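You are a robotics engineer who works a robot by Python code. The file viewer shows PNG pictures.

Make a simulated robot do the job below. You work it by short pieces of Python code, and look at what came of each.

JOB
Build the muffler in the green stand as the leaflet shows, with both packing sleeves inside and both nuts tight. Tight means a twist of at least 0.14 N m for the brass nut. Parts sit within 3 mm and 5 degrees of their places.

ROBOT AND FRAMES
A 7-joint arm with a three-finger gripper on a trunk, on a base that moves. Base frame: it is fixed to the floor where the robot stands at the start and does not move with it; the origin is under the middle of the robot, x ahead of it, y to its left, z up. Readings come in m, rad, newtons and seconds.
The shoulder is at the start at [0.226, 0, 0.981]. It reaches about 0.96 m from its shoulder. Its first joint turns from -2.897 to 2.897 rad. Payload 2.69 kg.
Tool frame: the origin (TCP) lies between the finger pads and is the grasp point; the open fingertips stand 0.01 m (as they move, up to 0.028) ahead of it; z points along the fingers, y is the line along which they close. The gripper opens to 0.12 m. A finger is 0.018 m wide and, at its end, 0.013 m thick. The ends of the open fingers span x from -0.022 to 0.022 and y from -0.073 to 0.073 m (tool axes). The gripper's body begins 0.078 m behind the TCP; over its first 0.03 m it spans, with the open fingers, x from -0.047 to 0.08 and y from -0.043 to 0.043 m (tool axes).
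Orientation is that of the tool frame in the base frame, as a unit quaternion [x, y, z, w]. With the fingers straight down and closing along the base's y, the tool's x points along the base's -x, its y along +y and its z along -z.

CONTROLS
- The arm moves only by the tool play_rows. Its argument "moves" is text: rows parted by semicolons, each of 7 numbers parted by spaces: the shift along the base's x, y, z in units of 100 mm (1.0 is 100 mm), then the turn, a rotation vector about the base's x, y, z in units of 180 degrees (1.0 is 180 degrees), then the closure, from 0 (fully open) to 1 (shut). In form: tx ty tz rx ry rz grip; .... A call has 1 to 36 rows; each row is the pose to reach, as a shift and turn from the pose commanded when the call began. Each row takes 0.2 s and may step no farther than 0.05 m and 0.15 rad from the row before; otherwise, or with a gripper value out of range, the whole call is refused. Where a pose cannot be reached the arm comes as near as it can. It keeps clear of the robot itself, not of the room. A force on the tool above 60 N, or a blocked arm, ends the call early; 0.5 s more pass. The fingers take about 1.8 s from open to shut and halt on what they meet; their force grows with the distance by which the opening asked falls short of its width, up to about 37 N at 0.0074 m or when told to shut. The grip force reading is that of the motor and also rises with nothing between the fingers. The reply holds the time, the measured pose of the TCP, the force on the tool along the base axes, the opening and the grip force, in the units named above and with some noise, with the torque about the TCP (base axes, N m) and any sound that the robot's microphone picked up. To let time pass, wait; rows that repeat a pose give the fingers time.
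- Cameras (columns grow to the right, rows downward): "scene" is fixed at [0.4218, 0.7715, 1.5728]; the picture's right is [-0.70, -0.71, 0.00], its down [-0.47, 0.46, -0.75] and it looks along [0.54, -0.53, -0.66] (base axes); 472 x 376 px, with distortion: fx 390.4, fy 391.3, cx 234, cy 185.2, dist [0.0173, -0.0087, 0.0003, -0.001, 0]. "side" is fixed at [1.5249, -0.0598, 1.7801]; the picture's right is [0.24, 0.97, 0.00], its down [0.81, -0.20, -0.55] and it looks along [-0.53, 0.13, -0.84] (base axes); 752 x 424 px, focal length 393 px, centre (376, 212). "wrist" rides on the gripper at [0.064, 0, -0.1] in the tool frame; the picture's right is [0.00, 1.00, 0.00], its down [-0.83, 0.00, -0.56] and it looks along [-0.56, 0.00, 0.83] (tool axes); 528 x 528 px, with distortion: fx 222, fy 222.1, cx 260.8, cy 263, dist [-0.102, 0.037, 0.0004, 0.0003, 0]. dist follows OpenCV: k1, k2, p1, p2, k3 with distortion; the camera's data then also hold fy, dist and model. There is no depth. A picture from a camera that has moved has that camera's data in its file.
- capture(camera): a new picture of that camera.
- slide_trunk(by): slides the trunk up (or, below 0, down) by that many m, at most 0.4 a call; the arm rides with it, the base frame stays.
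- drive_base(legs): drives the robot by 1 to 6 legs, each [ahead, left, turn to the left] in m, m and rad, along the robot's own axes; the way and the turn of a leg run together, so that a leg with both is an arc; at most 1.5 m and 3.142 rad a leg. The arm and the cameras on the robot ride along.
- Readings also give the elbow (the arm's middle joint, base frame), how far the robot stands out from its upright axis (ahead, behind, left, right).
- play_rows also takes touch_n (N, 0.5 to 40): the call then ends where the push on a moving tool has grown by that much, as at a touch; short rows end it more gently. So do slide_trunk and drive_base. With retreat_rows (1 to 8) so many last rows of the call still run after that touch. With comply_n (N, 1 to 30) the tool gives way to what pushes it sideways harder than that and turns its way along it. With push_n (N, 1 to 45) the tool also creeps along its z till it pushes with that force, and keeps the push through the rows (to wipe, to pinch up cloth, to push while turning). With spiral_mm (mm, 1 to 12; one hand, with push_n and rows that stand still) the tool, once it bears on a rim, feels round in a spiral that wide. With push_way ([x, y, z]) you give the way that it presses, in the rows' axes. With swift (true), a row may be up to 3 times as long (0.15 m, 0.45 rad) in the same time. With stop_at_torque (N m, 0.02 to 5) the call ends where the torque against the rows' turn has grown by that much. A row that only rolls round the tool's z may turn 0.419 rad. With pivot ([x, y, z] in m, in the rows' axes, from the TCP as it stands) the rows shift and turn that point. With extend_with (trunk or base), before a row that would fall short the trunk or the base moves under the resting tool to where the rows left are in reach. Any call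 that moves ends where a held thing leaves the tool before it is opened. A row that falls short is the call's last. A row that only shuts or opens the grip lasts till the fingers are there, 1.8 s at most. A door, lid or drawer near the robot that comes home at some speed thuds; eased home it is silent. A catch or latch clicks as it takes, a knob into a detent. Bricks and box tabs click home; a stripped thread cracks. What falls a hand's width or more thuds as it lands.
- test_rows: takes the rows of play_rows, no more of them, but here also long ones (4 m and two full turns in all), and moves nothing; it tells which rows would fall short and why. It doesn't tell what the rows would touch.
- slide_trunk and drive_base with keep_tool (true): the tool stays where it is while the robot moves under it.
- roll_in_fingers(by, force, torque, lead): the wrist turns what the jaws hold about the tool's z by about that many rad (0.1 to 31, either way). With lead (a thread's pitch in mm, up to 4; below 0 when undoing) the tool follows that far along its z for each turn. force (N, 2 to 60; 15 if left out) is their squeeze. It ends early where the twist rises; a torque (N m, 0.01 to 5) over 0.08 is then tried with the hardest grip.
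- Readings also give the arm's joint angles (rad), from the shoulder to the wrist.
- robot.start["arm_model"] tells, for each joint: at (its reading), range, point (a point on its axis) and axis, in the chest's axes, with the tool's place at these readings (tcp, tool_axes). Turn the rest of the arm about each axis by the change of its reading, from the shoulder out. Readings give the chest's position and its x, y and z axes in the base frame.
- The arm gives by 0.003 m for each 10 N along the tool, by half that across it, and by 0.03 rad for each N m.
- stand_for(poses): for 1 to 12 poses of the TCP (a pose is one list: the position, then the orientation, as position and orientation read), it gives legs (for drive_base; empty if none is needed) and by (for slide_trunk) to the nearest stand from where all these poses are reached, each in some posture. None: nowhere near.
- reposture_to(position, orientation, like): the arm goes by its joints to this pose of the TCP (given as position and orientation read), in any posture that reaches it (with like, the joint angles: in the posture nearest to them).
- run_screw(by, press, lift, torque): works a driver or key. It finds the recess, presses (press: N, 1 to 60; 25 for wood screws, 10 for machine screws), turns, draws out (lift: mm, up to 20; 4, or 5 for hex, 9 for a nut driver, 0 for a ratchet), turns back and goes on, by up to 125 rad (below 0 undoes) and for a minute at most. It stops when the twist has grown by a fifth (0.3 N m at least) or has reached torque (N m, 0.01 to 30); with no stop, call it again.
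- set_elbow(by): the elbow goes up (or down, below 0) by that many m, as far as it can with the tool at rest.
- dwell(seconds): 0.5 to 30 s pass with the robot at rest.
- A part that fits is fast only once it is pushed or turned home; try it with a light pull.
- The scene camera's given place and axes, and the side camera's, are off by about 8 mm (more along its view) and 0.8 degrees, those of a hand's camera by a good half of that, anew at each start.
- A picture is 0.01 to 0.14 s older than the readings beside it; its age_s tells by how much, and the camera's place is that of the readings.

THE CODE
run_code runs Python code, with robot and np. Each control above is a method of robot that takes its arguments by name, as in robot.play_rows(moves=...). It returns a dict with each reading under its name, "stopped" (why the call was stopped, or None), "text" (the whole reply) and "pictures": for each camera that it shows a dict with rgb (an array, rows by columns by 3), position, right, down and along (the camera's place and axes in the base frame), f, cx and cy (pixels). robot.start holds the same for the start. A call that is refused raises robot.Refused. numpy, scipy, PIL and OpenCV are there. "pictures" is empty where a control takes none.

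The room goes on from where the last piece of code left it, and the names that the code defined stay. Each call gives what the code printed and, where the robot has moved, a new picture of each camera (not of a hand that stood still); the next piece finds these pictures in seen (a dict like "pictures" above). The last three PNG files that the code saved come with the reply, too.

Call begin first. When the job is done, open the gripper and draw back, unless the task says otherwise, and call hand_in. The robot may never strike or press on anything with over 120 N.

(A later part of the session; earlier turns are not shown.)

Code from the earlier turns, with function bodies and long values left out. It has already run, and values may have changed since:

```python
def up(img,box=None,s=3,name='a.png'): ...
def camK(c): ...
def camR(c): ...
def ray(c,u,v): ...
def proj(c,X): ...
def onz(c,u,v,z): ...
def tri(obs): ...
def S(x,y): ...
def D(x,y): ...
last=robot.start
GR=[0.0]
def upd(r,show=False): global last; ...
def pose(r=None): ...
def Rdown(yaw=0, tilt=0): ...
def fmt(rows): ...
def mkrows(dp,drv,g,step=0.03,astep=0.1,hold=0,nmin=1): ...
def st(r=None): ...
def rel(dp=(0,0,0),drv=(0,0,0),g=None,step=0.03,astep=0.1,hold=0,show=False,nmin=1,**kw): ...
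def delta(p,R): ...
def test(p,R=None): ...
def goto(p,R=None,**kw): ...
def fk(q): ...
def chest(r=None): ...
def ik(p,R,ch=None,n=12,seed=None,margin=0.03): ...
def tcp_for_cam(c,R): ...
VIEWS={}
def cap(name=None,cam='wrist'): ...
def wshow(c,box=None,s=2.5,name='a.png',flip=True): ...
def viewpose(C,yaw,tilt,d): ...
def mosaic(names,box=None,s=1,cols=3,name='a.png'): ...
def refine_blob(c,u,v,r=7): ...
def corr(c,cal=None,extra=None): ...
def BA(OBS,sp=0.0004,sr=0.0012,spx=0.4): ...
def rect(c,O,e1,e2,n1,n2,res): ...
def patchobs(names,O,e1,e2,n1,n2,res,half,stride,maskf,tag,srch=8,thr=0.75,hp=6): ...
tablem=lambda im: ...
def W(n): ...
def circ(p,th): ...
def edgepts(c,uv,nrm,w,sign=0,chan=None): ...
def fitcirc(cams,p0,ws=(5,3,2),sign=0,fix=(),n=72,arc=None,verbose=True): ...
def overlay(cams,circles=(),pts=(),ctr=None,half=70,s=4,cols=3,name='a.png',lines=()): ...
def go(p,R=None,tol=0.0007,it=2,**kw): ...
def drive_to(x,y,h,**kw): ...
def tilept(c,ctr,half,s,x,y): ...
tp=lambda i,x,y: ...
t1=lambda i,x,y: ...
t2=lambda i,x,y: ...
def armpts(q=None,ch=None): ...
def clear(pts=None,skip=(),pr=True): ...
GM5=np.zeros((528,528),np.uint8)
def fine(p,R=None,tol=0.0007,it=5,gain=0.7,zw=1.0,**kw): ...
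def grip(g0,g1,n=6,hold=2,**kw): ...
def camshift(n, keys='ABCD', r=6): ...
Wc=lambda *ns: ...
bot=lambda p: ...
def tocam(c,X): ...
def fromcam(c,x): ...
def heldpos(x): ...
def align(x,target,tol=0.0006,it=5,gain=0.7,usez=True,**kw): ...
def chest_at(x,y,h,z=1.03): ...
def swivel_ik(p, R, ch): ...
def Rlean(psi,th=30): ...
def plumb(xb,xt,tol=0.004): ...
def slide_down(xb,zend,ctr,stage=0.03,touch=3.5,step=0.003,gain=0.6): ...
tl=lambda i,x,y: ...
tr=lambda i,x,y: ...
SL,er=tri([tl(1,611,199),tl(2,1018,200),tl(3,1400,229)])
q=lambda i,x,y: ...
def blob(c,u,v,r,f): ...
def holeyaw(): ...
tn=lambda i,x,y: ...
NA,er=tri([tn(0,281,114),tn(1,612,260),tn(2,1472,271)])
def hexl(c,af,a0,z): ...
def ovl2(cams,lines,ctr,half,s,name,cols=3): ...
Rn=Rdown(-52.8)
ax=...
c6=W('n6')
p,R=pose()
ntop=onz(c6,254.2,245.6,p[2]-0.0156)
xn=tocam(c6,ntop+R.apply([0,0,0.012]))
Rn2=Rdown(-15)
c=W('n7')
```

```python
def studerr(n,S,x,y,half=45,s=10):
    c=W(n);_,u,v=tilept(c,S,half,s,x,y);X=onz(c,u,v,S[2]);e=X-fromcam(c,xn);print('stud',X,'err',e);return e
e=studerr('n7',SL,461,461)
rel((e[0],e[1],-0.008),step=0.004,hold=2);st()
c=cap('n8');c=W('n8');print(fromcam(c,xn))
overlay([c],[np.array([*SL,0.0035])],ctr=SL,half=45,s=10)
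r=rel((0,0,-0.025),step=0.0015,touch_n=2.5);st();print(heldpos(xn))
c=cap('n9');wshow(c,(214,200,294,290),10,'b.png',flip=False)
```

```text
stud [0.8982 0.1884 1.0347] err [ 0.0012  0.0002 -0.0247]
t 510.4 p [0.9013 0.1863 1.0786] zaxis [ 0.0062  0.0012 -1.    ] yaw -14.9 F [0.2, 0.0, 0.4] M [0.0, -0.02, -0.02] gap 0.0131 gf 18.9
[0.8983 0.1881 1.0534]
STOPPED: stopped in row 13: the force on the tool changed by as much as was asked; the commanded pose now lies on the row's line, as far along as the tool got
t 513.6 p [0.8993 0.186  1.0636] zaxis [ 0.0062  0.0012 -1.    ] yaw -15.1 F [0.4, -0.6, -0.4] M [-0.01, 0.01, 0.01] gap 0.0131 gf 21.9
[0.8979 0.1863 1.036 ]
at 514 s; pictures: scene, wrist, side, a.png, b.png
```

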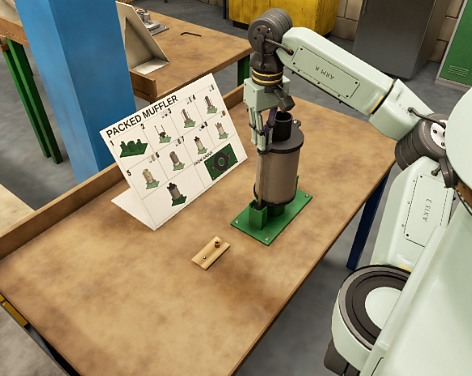

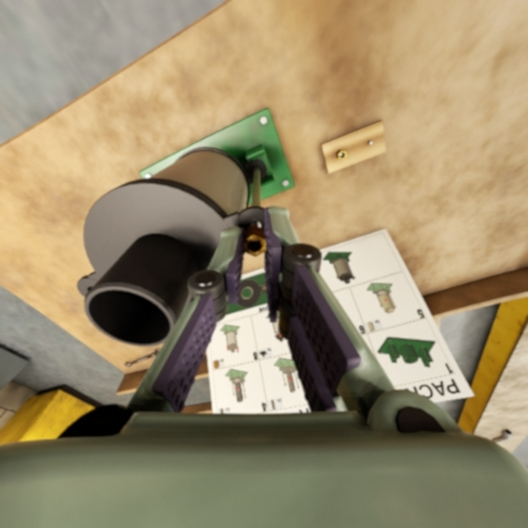

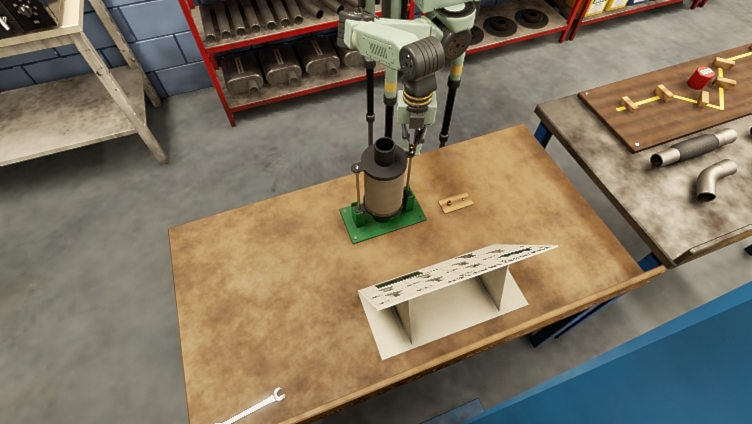

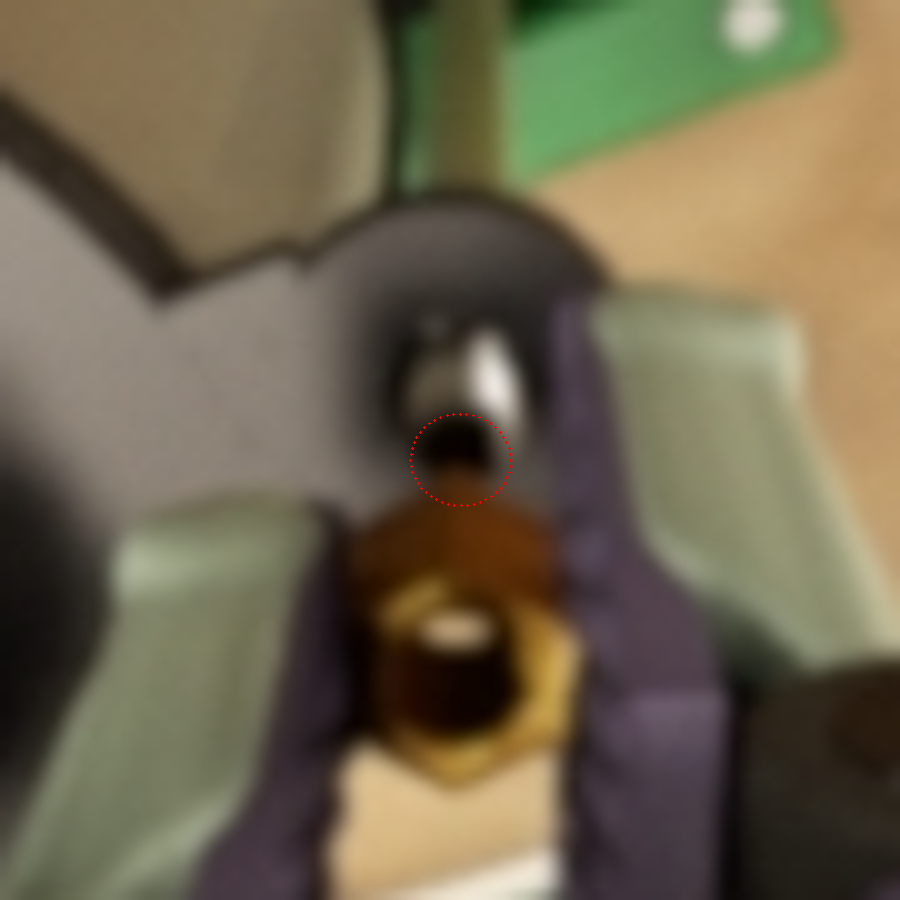

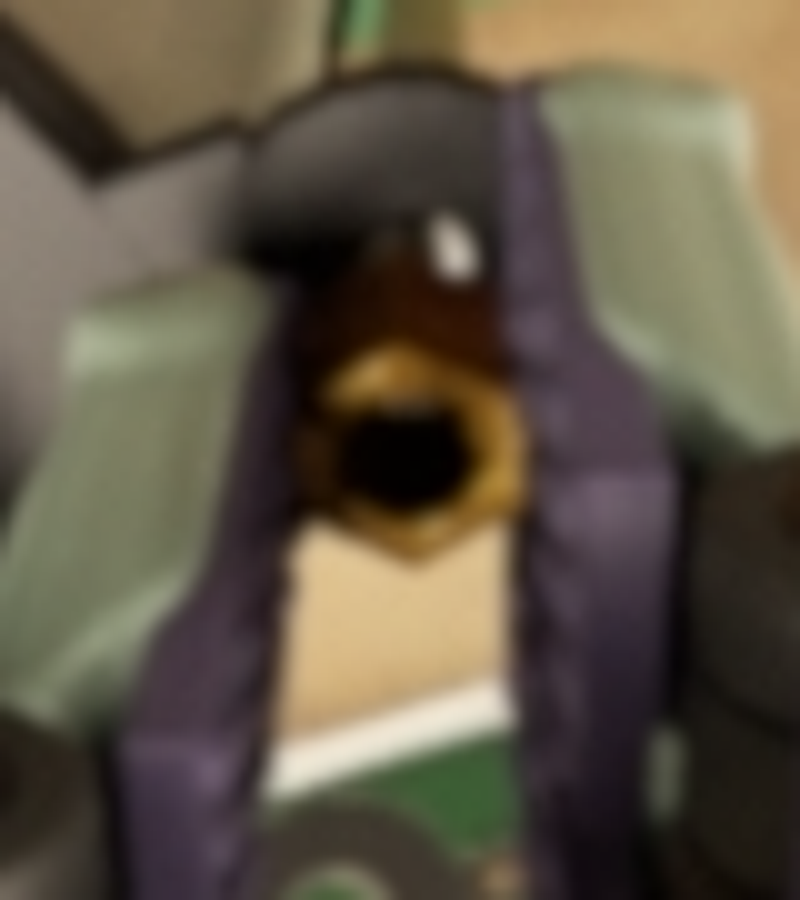

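```python
rel((0.0002,0.0008,0),hold=2);st()
def turn(a,step=0.2,hold=0,dz=0,**kw):
    n=int(np.ceil(abs(a)/step));z=pose()[1].apply([0,0,1]);z=np.array([0,0,-1.])
    rows=[[0,0,dz*10*i/n]+list(z*a*i/n/np.pi)+[GR[0]] for i in range(1,n+1)];rows+=[rows[-1]]*hold
    r=upd(robot.play_rows(moves=fmt(rows),**kw));return r
r=upd(robot.play_rows(moves=fmt([[0]*6+[GR[0]]]*6),push_n=4),True)
r=turn(2.6,push_n=4,stop_at_torque=0.12);print(r['text'])
c=cap('n10');wshow(c,(214,200,294,290),10,'b.png',flip=False)
```

```text
t 514.3 p [0.8993 0.1857 1.0622] zaxis [ 0.0062  0.0012 -1.    ] yaw -15.1 F [0.2, 0.6, -0.5] M [0.02, 0.0, -0.04] gap 0.0131 gf 21.9
t: 515.8
position: [0.8997, 0.1866, 1.0615]
orientation: [0.131, 0.991, 0.001, 0.003]
force: [0.3, 0.2, 2.5]
mean force: [0.52, -0.41, 3.38]
moment: [-0.01, 0.01, 0.0]
finger_gap: 0.0131
grip_force: 22.0
joint angles: [1.478, 1.906, -1.213, 1.531, -1.23, 1.916, -2.576]
elbow: [0.5699, 0.1201, 1.1624]
joints allow a turn about the tool's z of: [0.698, -0.349]
trunk travel left (down, up): [-0.609, 0.004]
robot x, y, heading: [0.2418, 0.4079, 0.129]
stands out: [0.675, 0.306, 0.306, 0.399]
chest position: [0.3646, 0.4253, 1.0309]
chest axes: [[0.9916, 0.1291, 0.0001], [-0.1291, 0.9916, -0.0001], [-0.0001, 0.0, 1.0]]
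STOPPED: stopped in row 7: the arm was blocked (upper arm on the robot's body); the commanded pose is now the measured one
t: 518.5
position: [0.8991, 0.1861, 1.0612]
orientation: [0.6, 0.8, -0.004, 0.001]
force: [-0.6, -0.1, -0.2]
moment: [0.02, -0.03, 0.01]
finger_gap: 0.0131
grip_force: 21.7
joint angles: [1.51, 1.998, -1.302, 1.531, -1.147, 1.836, -1.59]
elbow: [0.5559, 0.1281, 1.1881]
joints allow a turn about the tool's z of: [0.0, -1.396]
the upper arm leant on something, up to 72 N
trunk travel left (down, up): [-0.609, 0.004]
robot x, y, heading: [0.2418, 0.408, 0.129]
stands out: [0.67, 0.306, 0.306, 0.394]
chest position: [0.3646, 0.4253, 1.0309]
chest axes: [[0.9916, 0.1292, 0.0001], [-0.1292, 0.9916, 0.0], [-0.0001, 0.0, 1.0]]
hardest press of base, trunk or arm so far: 72 N
stops so far: 1
stopped in row 7: the arm was blocked (upper arm on the robot's body); the commanded pose is now the measured one
at 518 s; hardest press of base, trunk or arm so far: 72 N; pictures: scene, wrist, side, b.png
```

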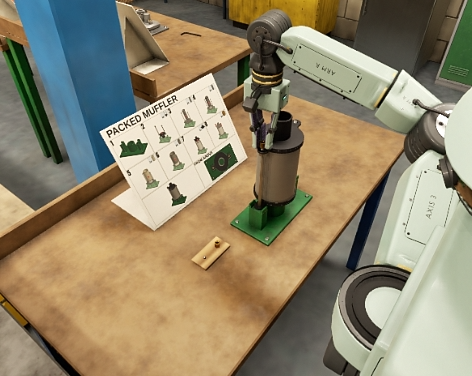

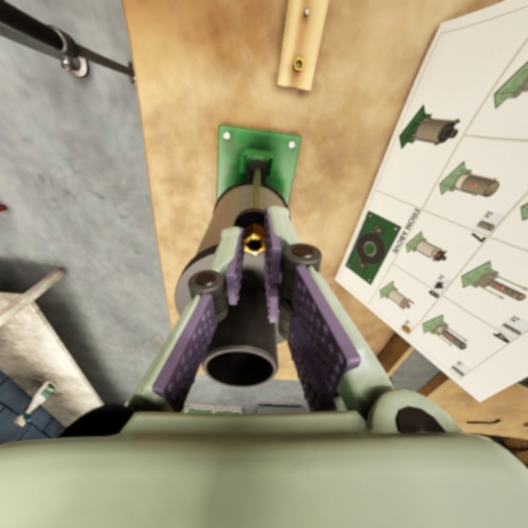

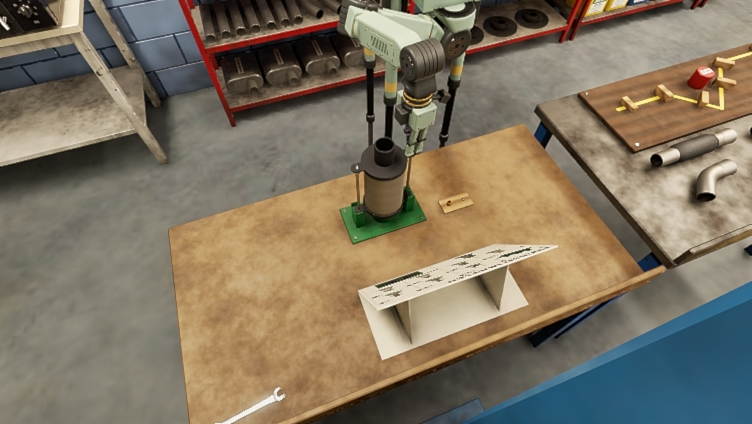

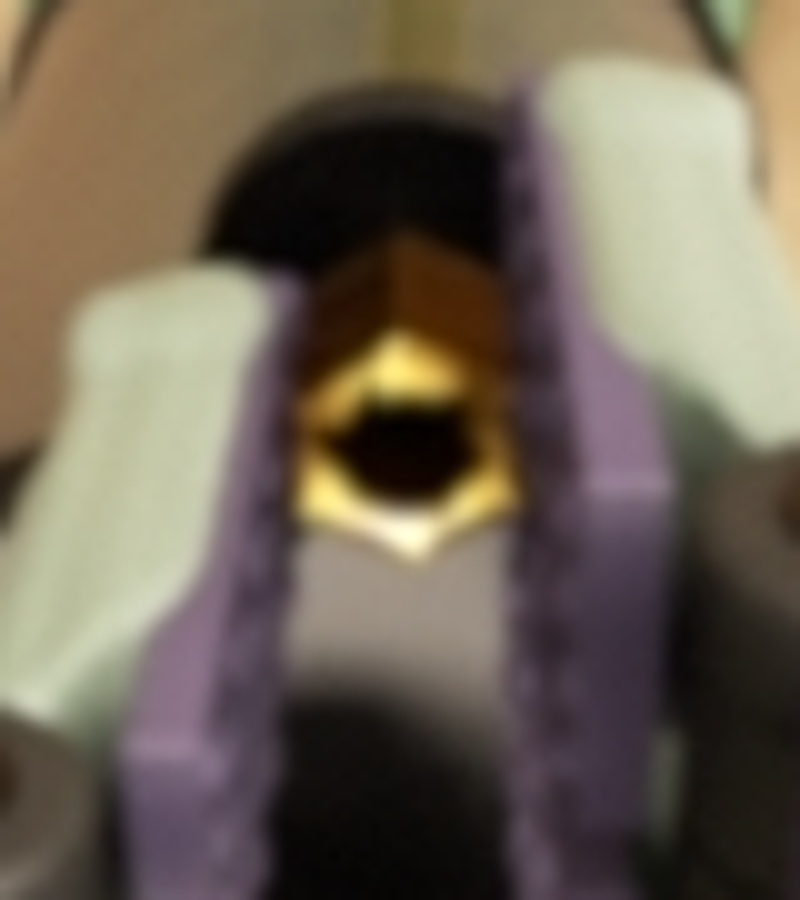

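```python
r=upd(robot.set_elbow(by=-0.035));st();print(last['joint angles'],last['elbow'])
rows=mkrows(np.zeros(3),np.array([0,0,0.9]),GR[0],astep=0.1)
print(robot.test_rows(moves=fmt(rows))['text'])
```

```text
t 519.3 p [0.8992 0.1861 1.0612] zaxis [-0.006 -0.008 -1.   ] yaw -73.2 F [-0.8, 0.2, -1.0] M [0.0, 0.06, 0.02] gap 0.0131 gf 22.4
[1.459, 1.866, -1.176, 1.532, -1.276, 1.967, -1.545] [0.5761, 0.1155, 1.1484]
every row is in reach
at 519 s; hardest press of base, trunk or arm so far: 72 N; pictures: scene, wrist, side
```

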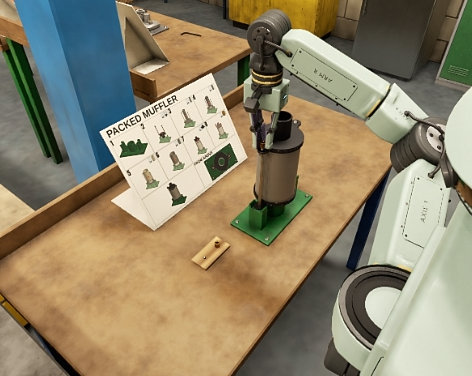

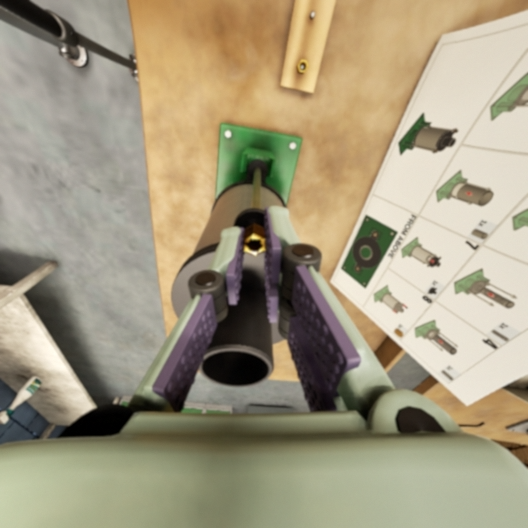

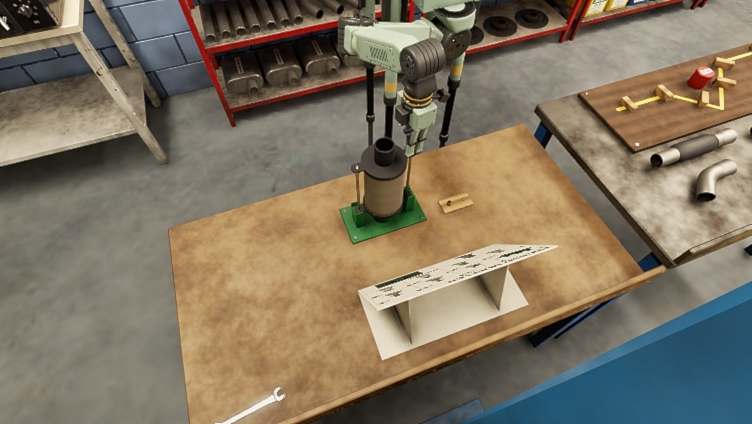

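```python
r=turn(-1.15,step=0.12,hold=1);st();print(last['joint angles'],last['elbow'])
r=rel((0,0,0.012),step=0.001,touch_n=2.5);st()
c=cap('n11');wshow(c,(214,200,294,290),10,'b.png',flip=False)
```

```text
t 521.8 p [0.8975 0.1867 1.062 ] zaxis [ 0.0059 -0.0024 -1.    ] yaw -7.1 F [0.3, 4.1, -0.6] M [0.08, -0.03, -0.01] gap 0.0131 gf 21.6
[1.478, 1.894, -1.201, 1.538, -1.243, 1.927, -2.709] [0.5698, 0.1168, 1.1588]
t 524.7 p [0.8974 0.1858 1.0715] zaxis [ 0.0055 -0.0084 -1.    ] yaw -7.3 F [0.7, -0.1, -0.5] M [-0.02, -0.02, -0.02] gap 0.0131 gf 22.4
at 525 s; hardest press of base, trunk or arm so far: 72 N; pictures: scene, wrist, side, b.png
```

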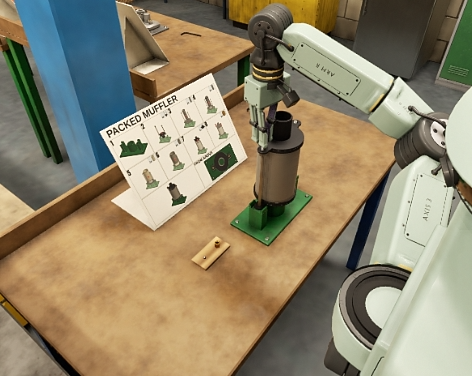

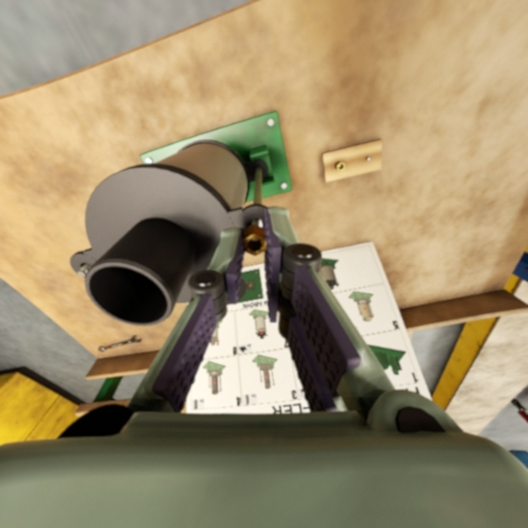

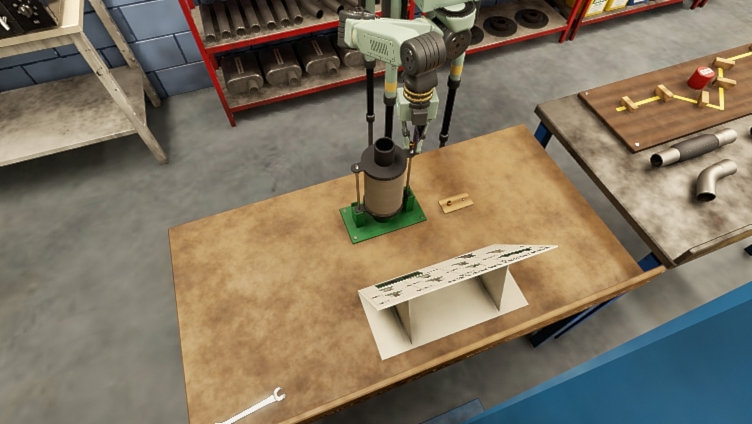

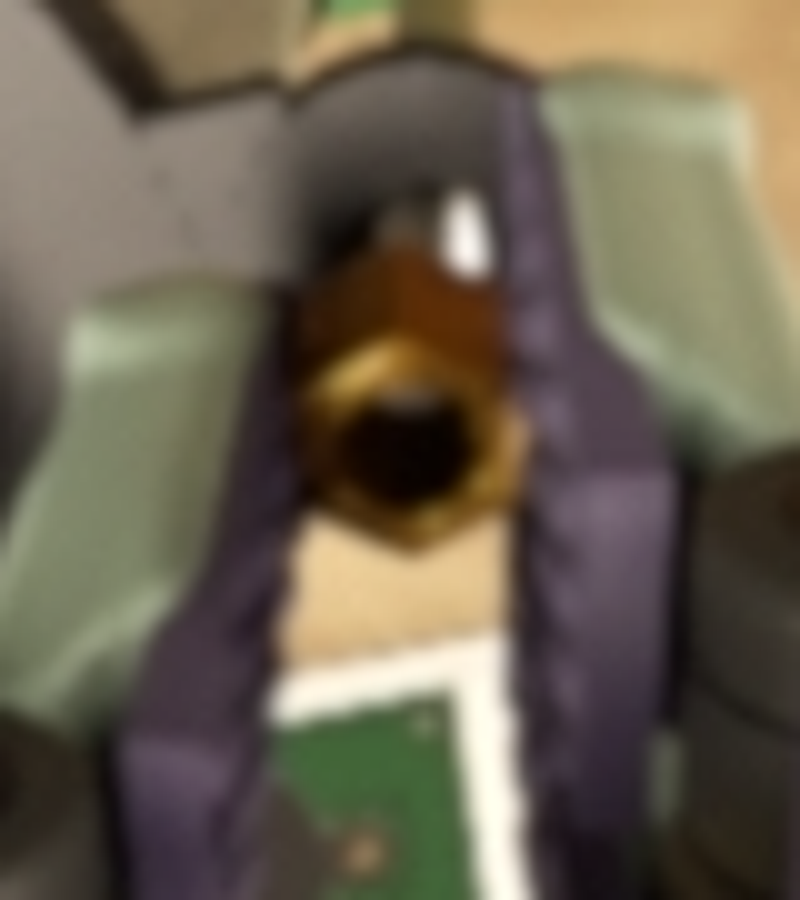

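```python
goto([0.905,0.23,1.095],None,step=0.015);goto([1.0,0.40,1.115],Rdown(-7),step=0.025);st();clear();print(last['joint angles'])
drive_to(0.215,-0.04,0.12);st();clear()
goto([1.0,0.21,1.10],Rdown(20),step=0.025);st();clear()
goto([*SL[:2],1.09],Rdown(35),step=0.015,hold=2);st();clear();print(last['joint angles'])
c=cap('n12');c=W('n12')
overlay([c],[np.array([*SL,0.0035])],ctr=SL,half=45,s=10)
```

```text
t 528.0 p [1.001  0.4013 1.1155] zaxis [ 0.0001  0.002  -1.    ] yaw -7.1 F [-0.4, 0.0, -0.7] M [0.0, -0.04, 0.03] gap 0.0131 gf 21.7
  elbow [0.7098 0.2399 1.2068] axis distance [('fore-pipe', np.float64(0.238)), ('upper-pipe', np.float64(0.242))]
[0.911, 2.053, -1.314, 1.241, -1.164, 1.943, -2.419]
base [0.2127, -0.0393, 0.117] [0.805, 0.306, 0.306, 0.306]
t 532.1 p [ 0.9739 -0.0578  1.1132] zaxis [-0.002   0.0001 -1.    ] yaw -7.8 F [0.1, 0.3, 0.1] M [0.0, -0.02, 0.01] gap 0.0131 gf 21.4
  elbow [ 0.6805 -0.2143  1.2066] axis distance [('fore-pipe', np.float64(0.297)), ('fore-rodR', np.float64(0.304))]
t 534.7 p [1.0022 0.2096 1.1023] zaxis [-0.0043  0.0013 -1.    ] yaw 19.9 F [-0.1, 0.7, 1.0] M [-0.02, 0.0, 0.03] gap 0.0131 gf 21.4
  elbow [ 0.7578 -0.0166  1.1959] axis distance [('fore-pipe', np.float64(0.173)), ('upper-pipe', np.float64(0.206))]
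t 537.3 p [0.8949 0.1898 1.0906] zaxis [ 0.0076  0.0024 -1.    ] yaw 35.3 F [-0.1, 0.1, -0.3] M [0.03, 0.0, 0.03] gap 0.0131 gf 21.5
  elbow [ 0.7402 -0.1136  1.1996] axis distance [('fore-pipe', np.float64(0.202)), ('fore-muff', np.float64(0.238))]
[0.538, 2.023, -1.265, 1.473, -1.133, 1.883, -2.562]
at 537 s; hardest press of base, trunk or arm so far: 72 N; pictures: scene, wrist, side, a.png
```

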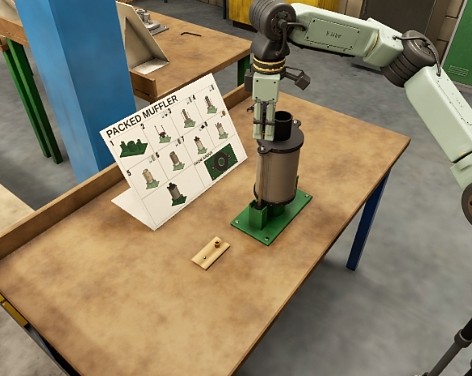

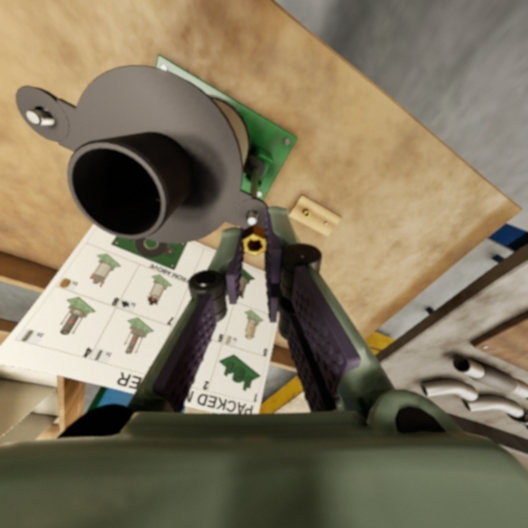

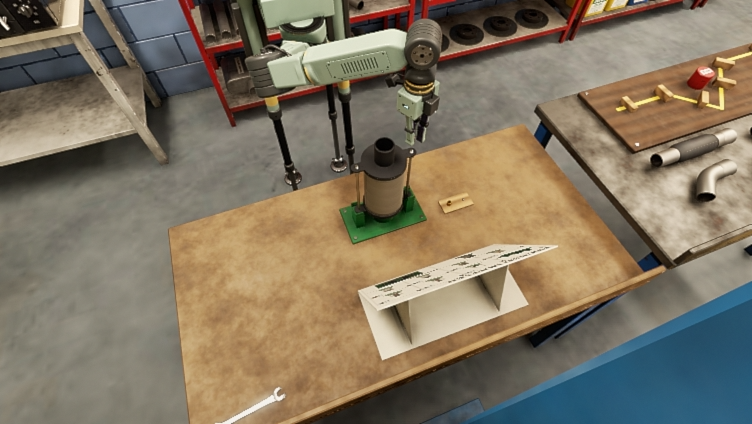

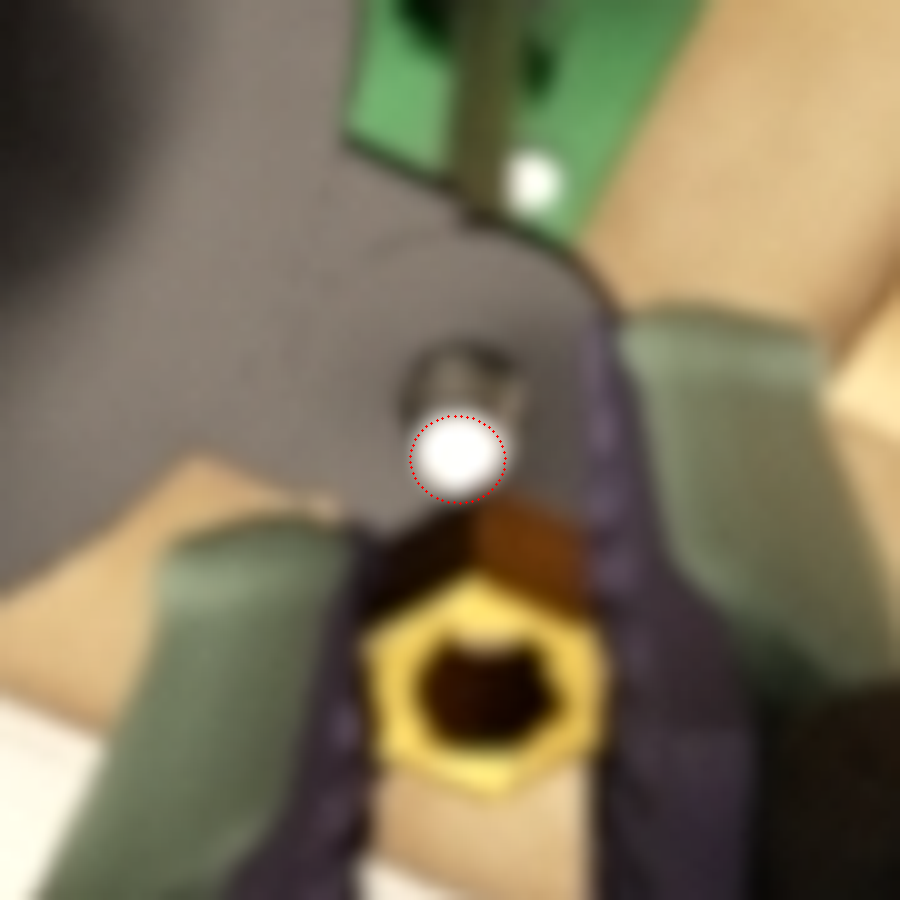

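```python
def nut_in_cam(u,v):
    # the nut's top lies 0.0156 ahead of the TCP; use the pose of picture n6 as the tool's frame
    t=onz(NUTC,u,v,NUTP[2]-0.0156);print('nut in tool',NUTR.inv().apply(t-NUTP));return tocam(NUTC,t+NUTR.apply([0,0,0.012]))
NUTC=W('n6');NUTP=np.array([0.9134,0.3744,0.8582]);NUTR=Rdown(-52.7)
_,u,v=tilept(W('n12'),SL,45,10,486,686);print(u,v)
xn=nut_in_cam(u,v)
e=studerr('n12',SL,457,454)
rel((e[0],e[1],-0.006),step=0.003,hold=2);st()
c=cap('n13');c=W('n13');print(fromcam(c,xn))
overlay([c],[np.array([*SL,0.0035])],ctr=SL,half=45,s=10)
```

```text
254.1 244.1
nut in tool [0.0006 0.0005 0.0156]
stud [0.8978 0.1877 1.0347] err [ 0.0042 -0.0006 -0.0282]
t 538.4 p [0.8994 0.1904 1.0834] zaxis [ 0.0076  0.0024 -1.    ] yaw 35.3 F [0.0, -0.2, -0.5] M [-0.01, 0.01, -0.02] gap 0.0131 gf 21.6
[0.8976 0.1881 1.0551]
at 538 s; hardest press of base, trunk or arm so far: 72 N; pictures: scene, wrist, side, a.png
```

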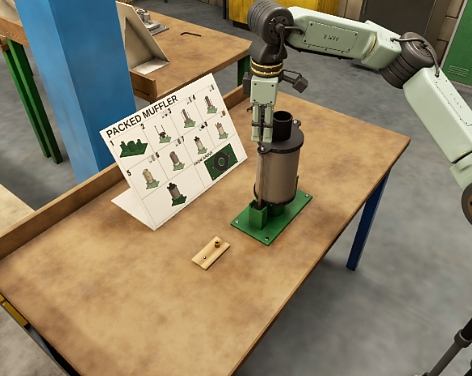

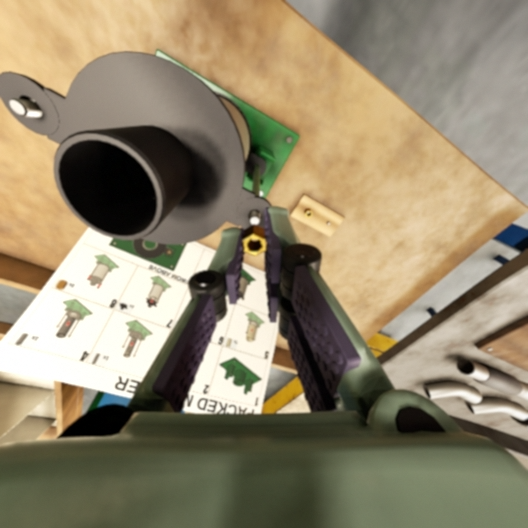

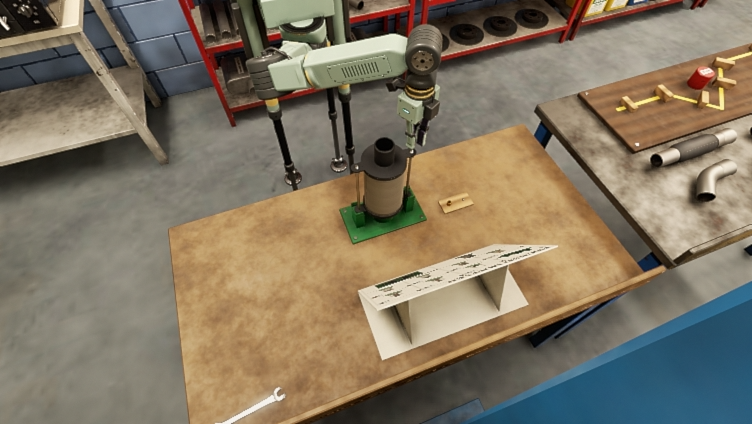

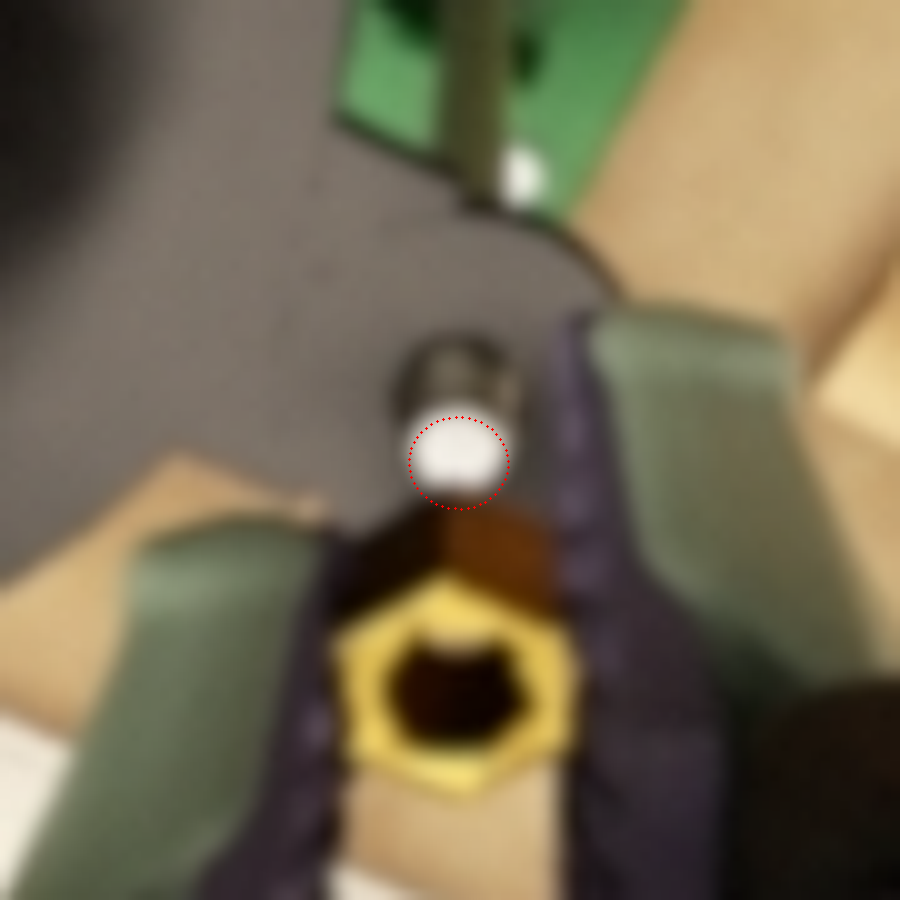

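```python
e=studerr('n13',SL,458,453)
r=rel((e[0],e[1],-0.026),step=0.0015,touch_n=2.5);st();print(heldpos(xn))
r=upd(robot.play_rows(moves=fmt([[0]*6+[GR[0]]]*5),push_n=4));st()
for i in range(3):
    r=turn(1.7,step=0.17,push_n=4,stop_at_torque=0.12);st();print(last['joint angles'],heldpos(xn))
    if r['stopped'] or 'leant' in r['text'].split('hardest')[0]: print(r['text']);break
c=cap('n14');wshow(c,(214,200,294,290),10,'b.png',flip=False)
```

```text
stud [0.8975 0.1875 1.0347] err [-0.0001 -0.0006 -0.0204]
STOPPED: stopped in row 16: the force on the tool changed by as much as was asked; the commanded pose now lies on the row's line, as far along as the tool got
t 542.1 p [0.8987 0.1882 1.0613] zaxis [ 0.0076  0.0024 -1.    ] yaw 35.3 F [0.2, -0.4, 0.3] M [-0.02, -0.03, -0.02] gap 0.0131 gf 22.2
[0.8982 0.1884 1.0342]
t 543.2 p [0.8989 0.1883 1.0613] zaxis [ 0.0063 -0.0001 -1.    ] yaw 35.2 F [-2.0, -2.9, 3.3] M [-0.07, 0.03, -0.02] gap 0.0131 gf 22.4
t 545.6 p [0.8992 0.1865 1.0617] zaxis [ 0.0045 -0.012  -0.9999] yaw -62.0 F [-1.5, -7.5, 4.1] M [-0.17, 0.02, 0.01] gap 0.0131 gf 22.0
[0.586, 2.171, -1.478, 1.518, -0.979, 1.688, -0.951] [0.8982 0.1879 1.035 ]
t 548.1 p [0.899  0.1867 1.0603] zaxis [-0.0075 -0.0034 -1.    ] yaw -159.7 F [-1.2, -4.6, 4.8] M [-0.04, -0.03, -0.01] gap 0.0131 gf 21.5
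[0.585, 2.182, -1.496, 1.51, -0.956, 1.677, 0.742] [0.9027 0.1875 1.0328]
t 550.5 p [0.8974 0.1893 1.0593] zaxis [ 0.0012  0.0016 -1.    ] yaw 103.2 F [-1.3, 2.1, 4.3] M [-0.01, -0.02, 0.03] gap 0.0131 gf 21.3
[0.592, 2.182, -1.489, 1.522, -0.96, 1.662, 2.443] [0.8987 0.1889 1.0328]
at 550 s; hardest press of base, trunk or arm so far: 72 N; pictures: scene, wrist, side, b.png
```

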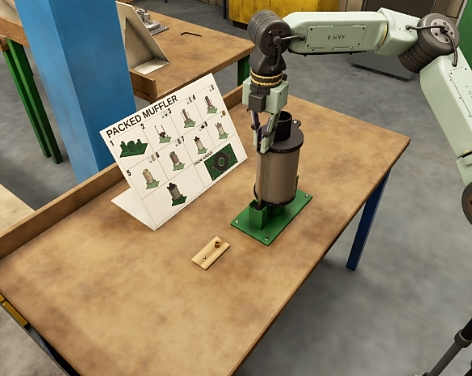

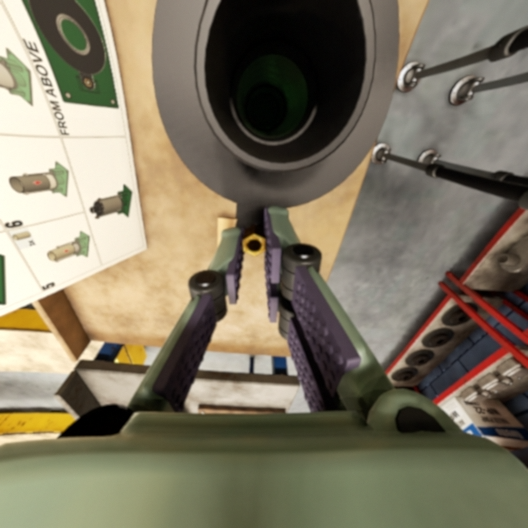

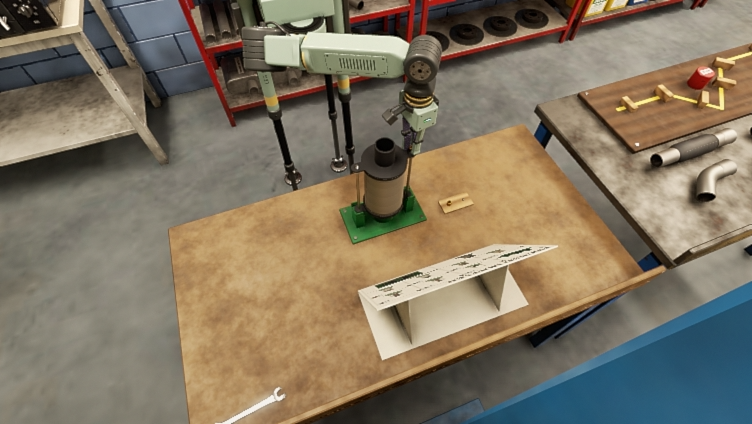

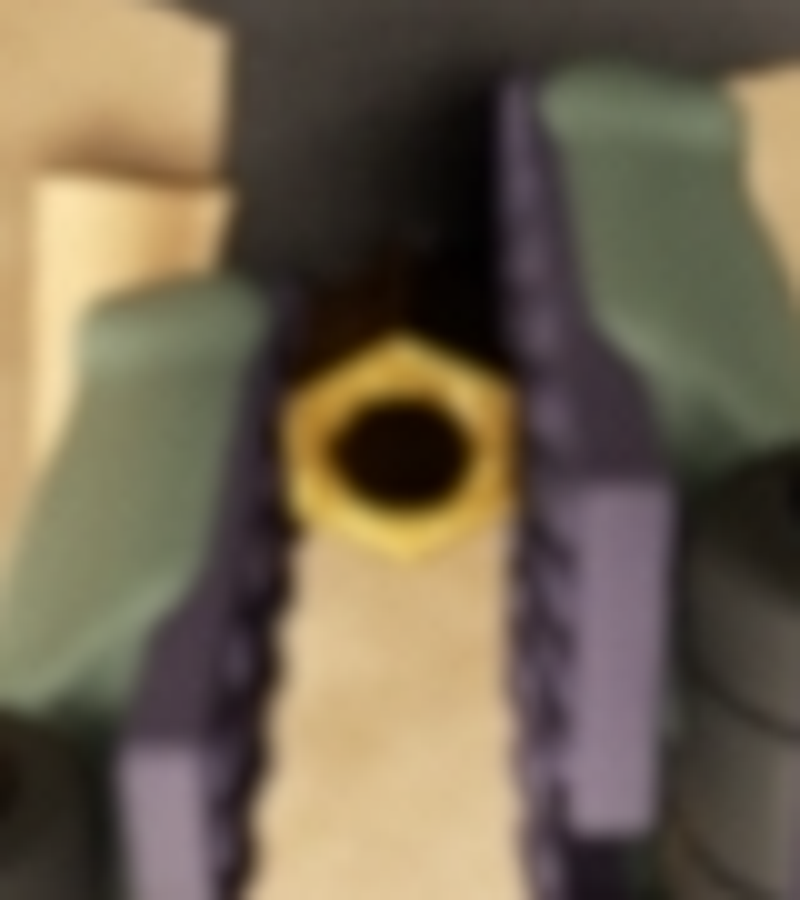

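```python
r=rel((0,0,0.005),step=0.0005,touch_n=7);st()
upd(robot.dwell(seconds=0.6));print(last['text'])
```

```text
STOPPED: stopped in row 9: the force on the tool changed by as much as was asked; the commanded pose now lies on the row's line, as far along as the tool got
t 552.9 p [0.8978 0.1892 1.0594] zaxis [-0.0038  0.0081 -1.    ] yaw 102.8 F [-0.8, 2.0, -0.6] M [0.03, 0.01, -0.01] gap 0.0131 gf 22.0
t: 553.5
position: [0.8988, 0.1907, 1.0604]
orientation: [0.782, -0.623, -0.006, -0.002]
force: [-1.5, 2.7, -0.8]
mean force: [-1.82, 2.82, -0.01]
moment: [0.02, 0.04, -0.02]
finger_gap: 0.0131
grip_force: 22.4
joint angles: [0.571, 2.058, -1.368, 1.518, -1.075, 1.768, 2.512]
elbow: [0.7333, -0.1227, 1.2074]
trunk travel left (down, up): [-0.609, 0.004]
robot x, y, heading: [0.2127, -0.0396, 0.117]
stands out: [0.761, 0.306, 0.306, 0.306]
chest position: [0.335, -0.0236, 1.0321]
chest axes: [[0.9932, 0.1161, 0.0001], [-0.1161, 0.9932, -0.0002], [-0.0002, 0.0002, 1.0]]
hardest press of base, trunk or arm so far: 72 N
stops so far: 1
at 553 s; hardest press of base, trunk or arm so far: 72 N; pictures: scene, wrist, side
```

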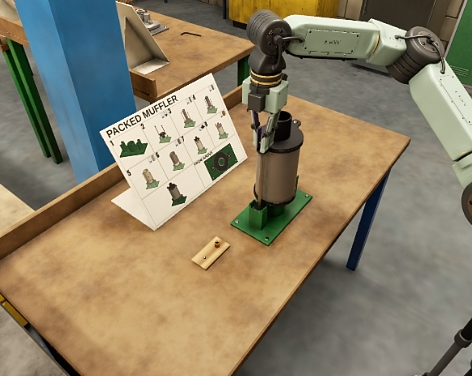

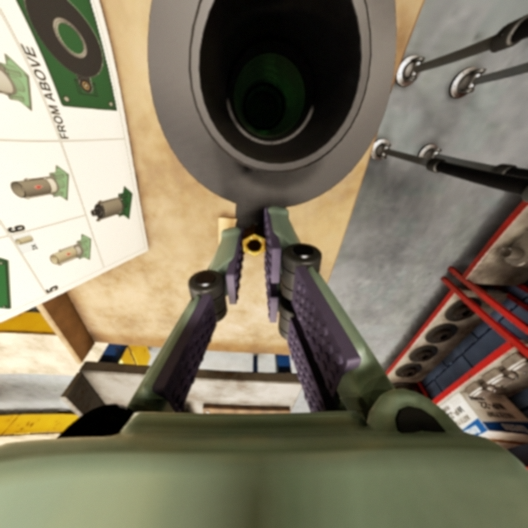

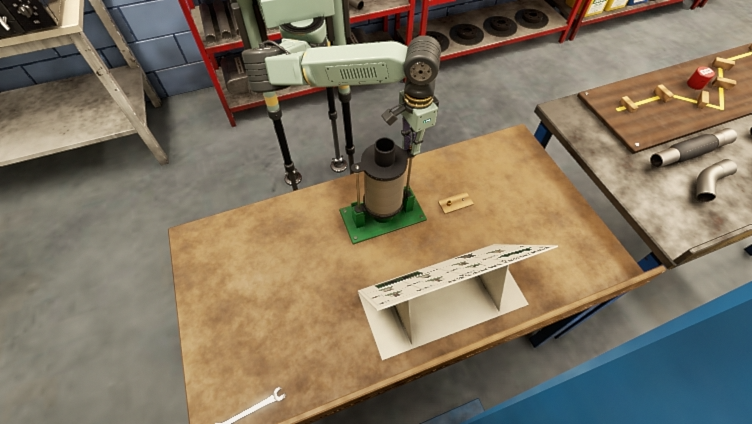

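```python
rel((-0.0003,0.0004,0),hold=2);st()
r=upd(robot.roll_in_fingers(by=12.5,force=15,torque=0.2,lead=1.25),True)
c=cap('n15');wshow(c,(204,190,304,300),9,'b.png',flip=False)
```

```text
t 554.1 p [0.8988 0.1907 1.0604] zaxis [-0.0069  0.0106 -0.9999] yaw 102.9 F [-1.9, 2.4, 0.0] M [0.06, 0.04, -0.01] gap 0.0131 gf 21.9
t: 597.6
position: [0.8984, 0.1894, 1.0574]
orientation: [0.799, -0.601, 0.003, -0.003]
force: [-0.4, -0.3, -0.2]
mean force: [0.27, -0.56, 0.26]
moment: [-0.04, 0.02, 0.0]
finger_gap: 0.0209
grip_force: 0.1
joint angles: [0.597, 2.159, -1.463, 1.538, -0.99, 1.674, 2.41]
elbow: [0.7134, -0.1197, 1.2345]
trunk travel left (down, up): [-0.609, 0.004]
robot x, y, heading: [0.2127, -0.0396, 0.117]
stands out: [0.757, 0.306, 0.306, 0.306]
chest position: [0.3352, -0.0238, 1.0316]
chest axes: [[0.9932, 0.1161, 0.0], [-0.1161, 0.9932, 0.0], [0.0, 0.0, 1.0]]
hardest press of base, trunk or arm so far: 72 N
stops so far: 1
fingers rolled: 12.497
strokes: 5
at 598 s; hardest press of base, trunk or arm so far: 72 N; pictures: scene, wrist, side, b.png
```

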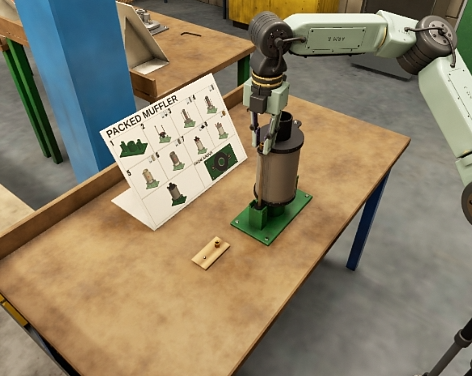

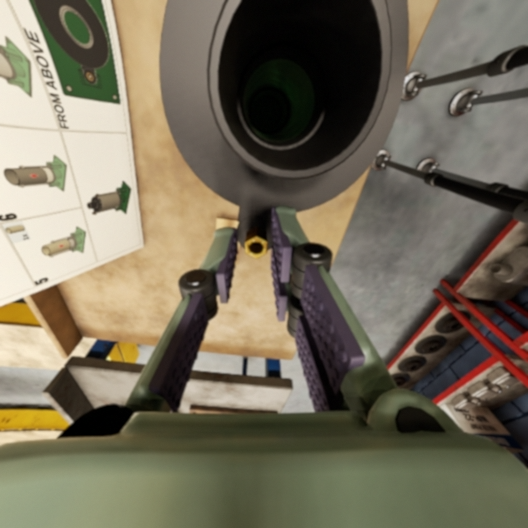

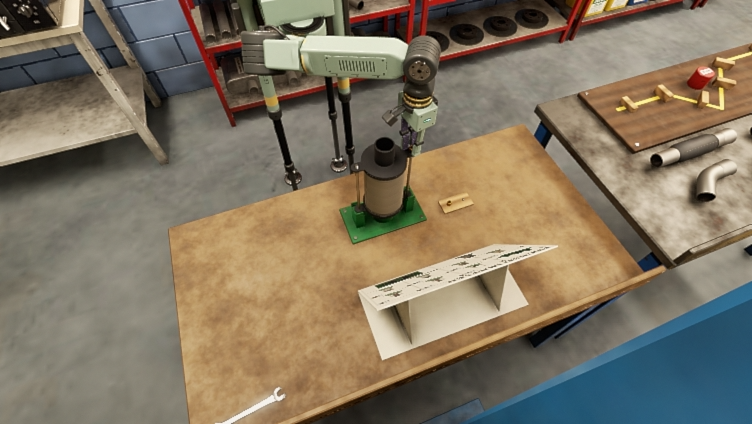

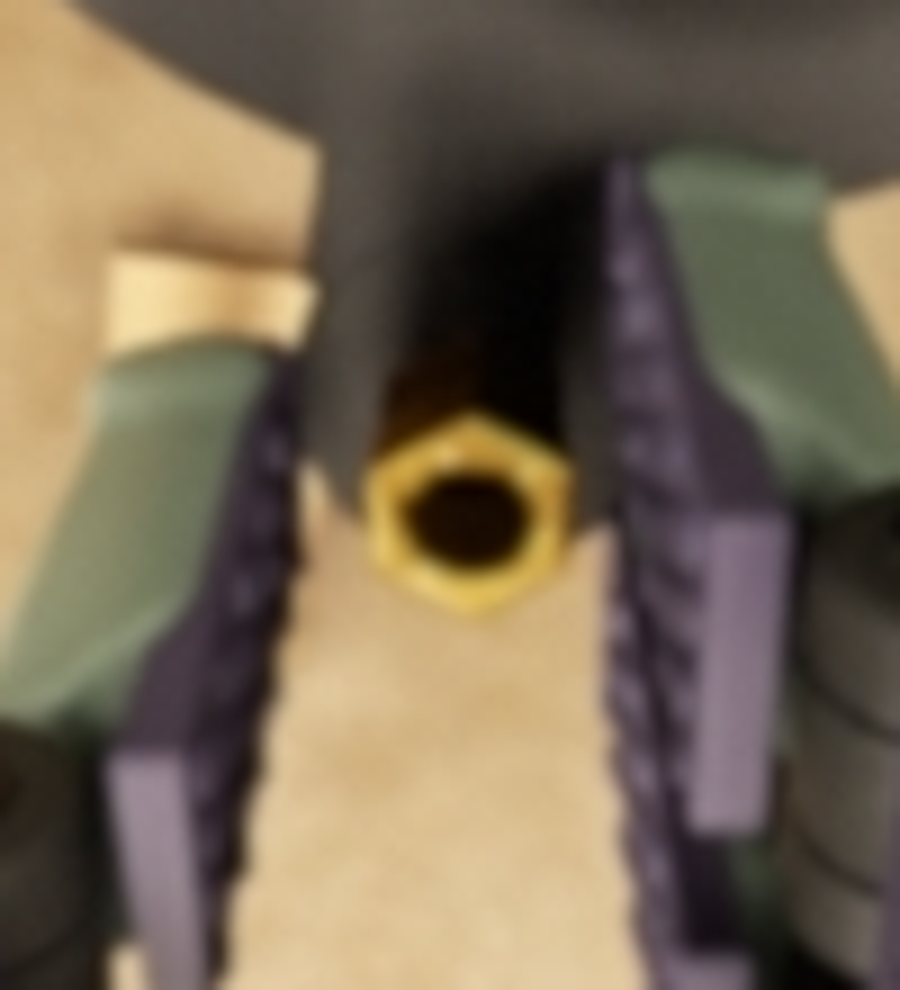

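```python
R=pose()[1];d=R.apply([-0.0003,0.001,0]);rel((d[0],d[1],0.0018),hold=2);st()
c=cap('n16');wshow(c,(204,190,304,300),6,'a.png',flip=False)
r=upd(robot.roll_in_fingers(by=20,force=15,torque=0.2,lead=1.25),True)
c=cap('n17');wshow(c,(204,190,304,300),6,'b.png',flip=False)
```

```text
t 598.5 p [0.8979 0.1889 1.06  ] zaxis [ 0.006   0.008  -0.9999] yaw 106.1 F [-0.7, -0.5, 0.3] M [-0.06, 0.01, -0.01] gap 0.0134 gf 21.5
t: 657.0
position: [0.8959, 0.1879, 1.0559]
orientation: [0.785, 0.62, 0.007, 0.001]
force: [0.0, 0.1, 0.2]
mean force: [-0.14, -0.26, -0.36]
moment: [0.0, 0.0, 0.02]
finger_gap: 0.0208
grip_force: 0.1
joint angles: [0.536, 1.895, -1.211, 1.552, -1.241, 1.908, -0.089]
elbow: [0.7566, -0.1211, 1.1585]
trunk travel left (down, up): [-0.609, 0.004]
robot x, y, heading: [0.2127, -0.0396, 0.117]
stands out: [0.755, 0.306, 0.306, 0.306]
chest position: [0.3352, -0.0238, 1.0317]
chest axes: [[0.9932, 0.1161, 0.0], [-0.1161, 0.9932, 0.0], [0.0, 0.0, 1.0]]
hardest press of base, trunk or arm so far: 72 N
stops so far: 1
fingers rolled: 13.683
strokes: 7
stopped: the twist at the wrist rose to the torque asked for
at 657 s; hardest press of base, trunk or arm so far: 72 N; pictures: scene, wrist, side, a.png, b.png
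```

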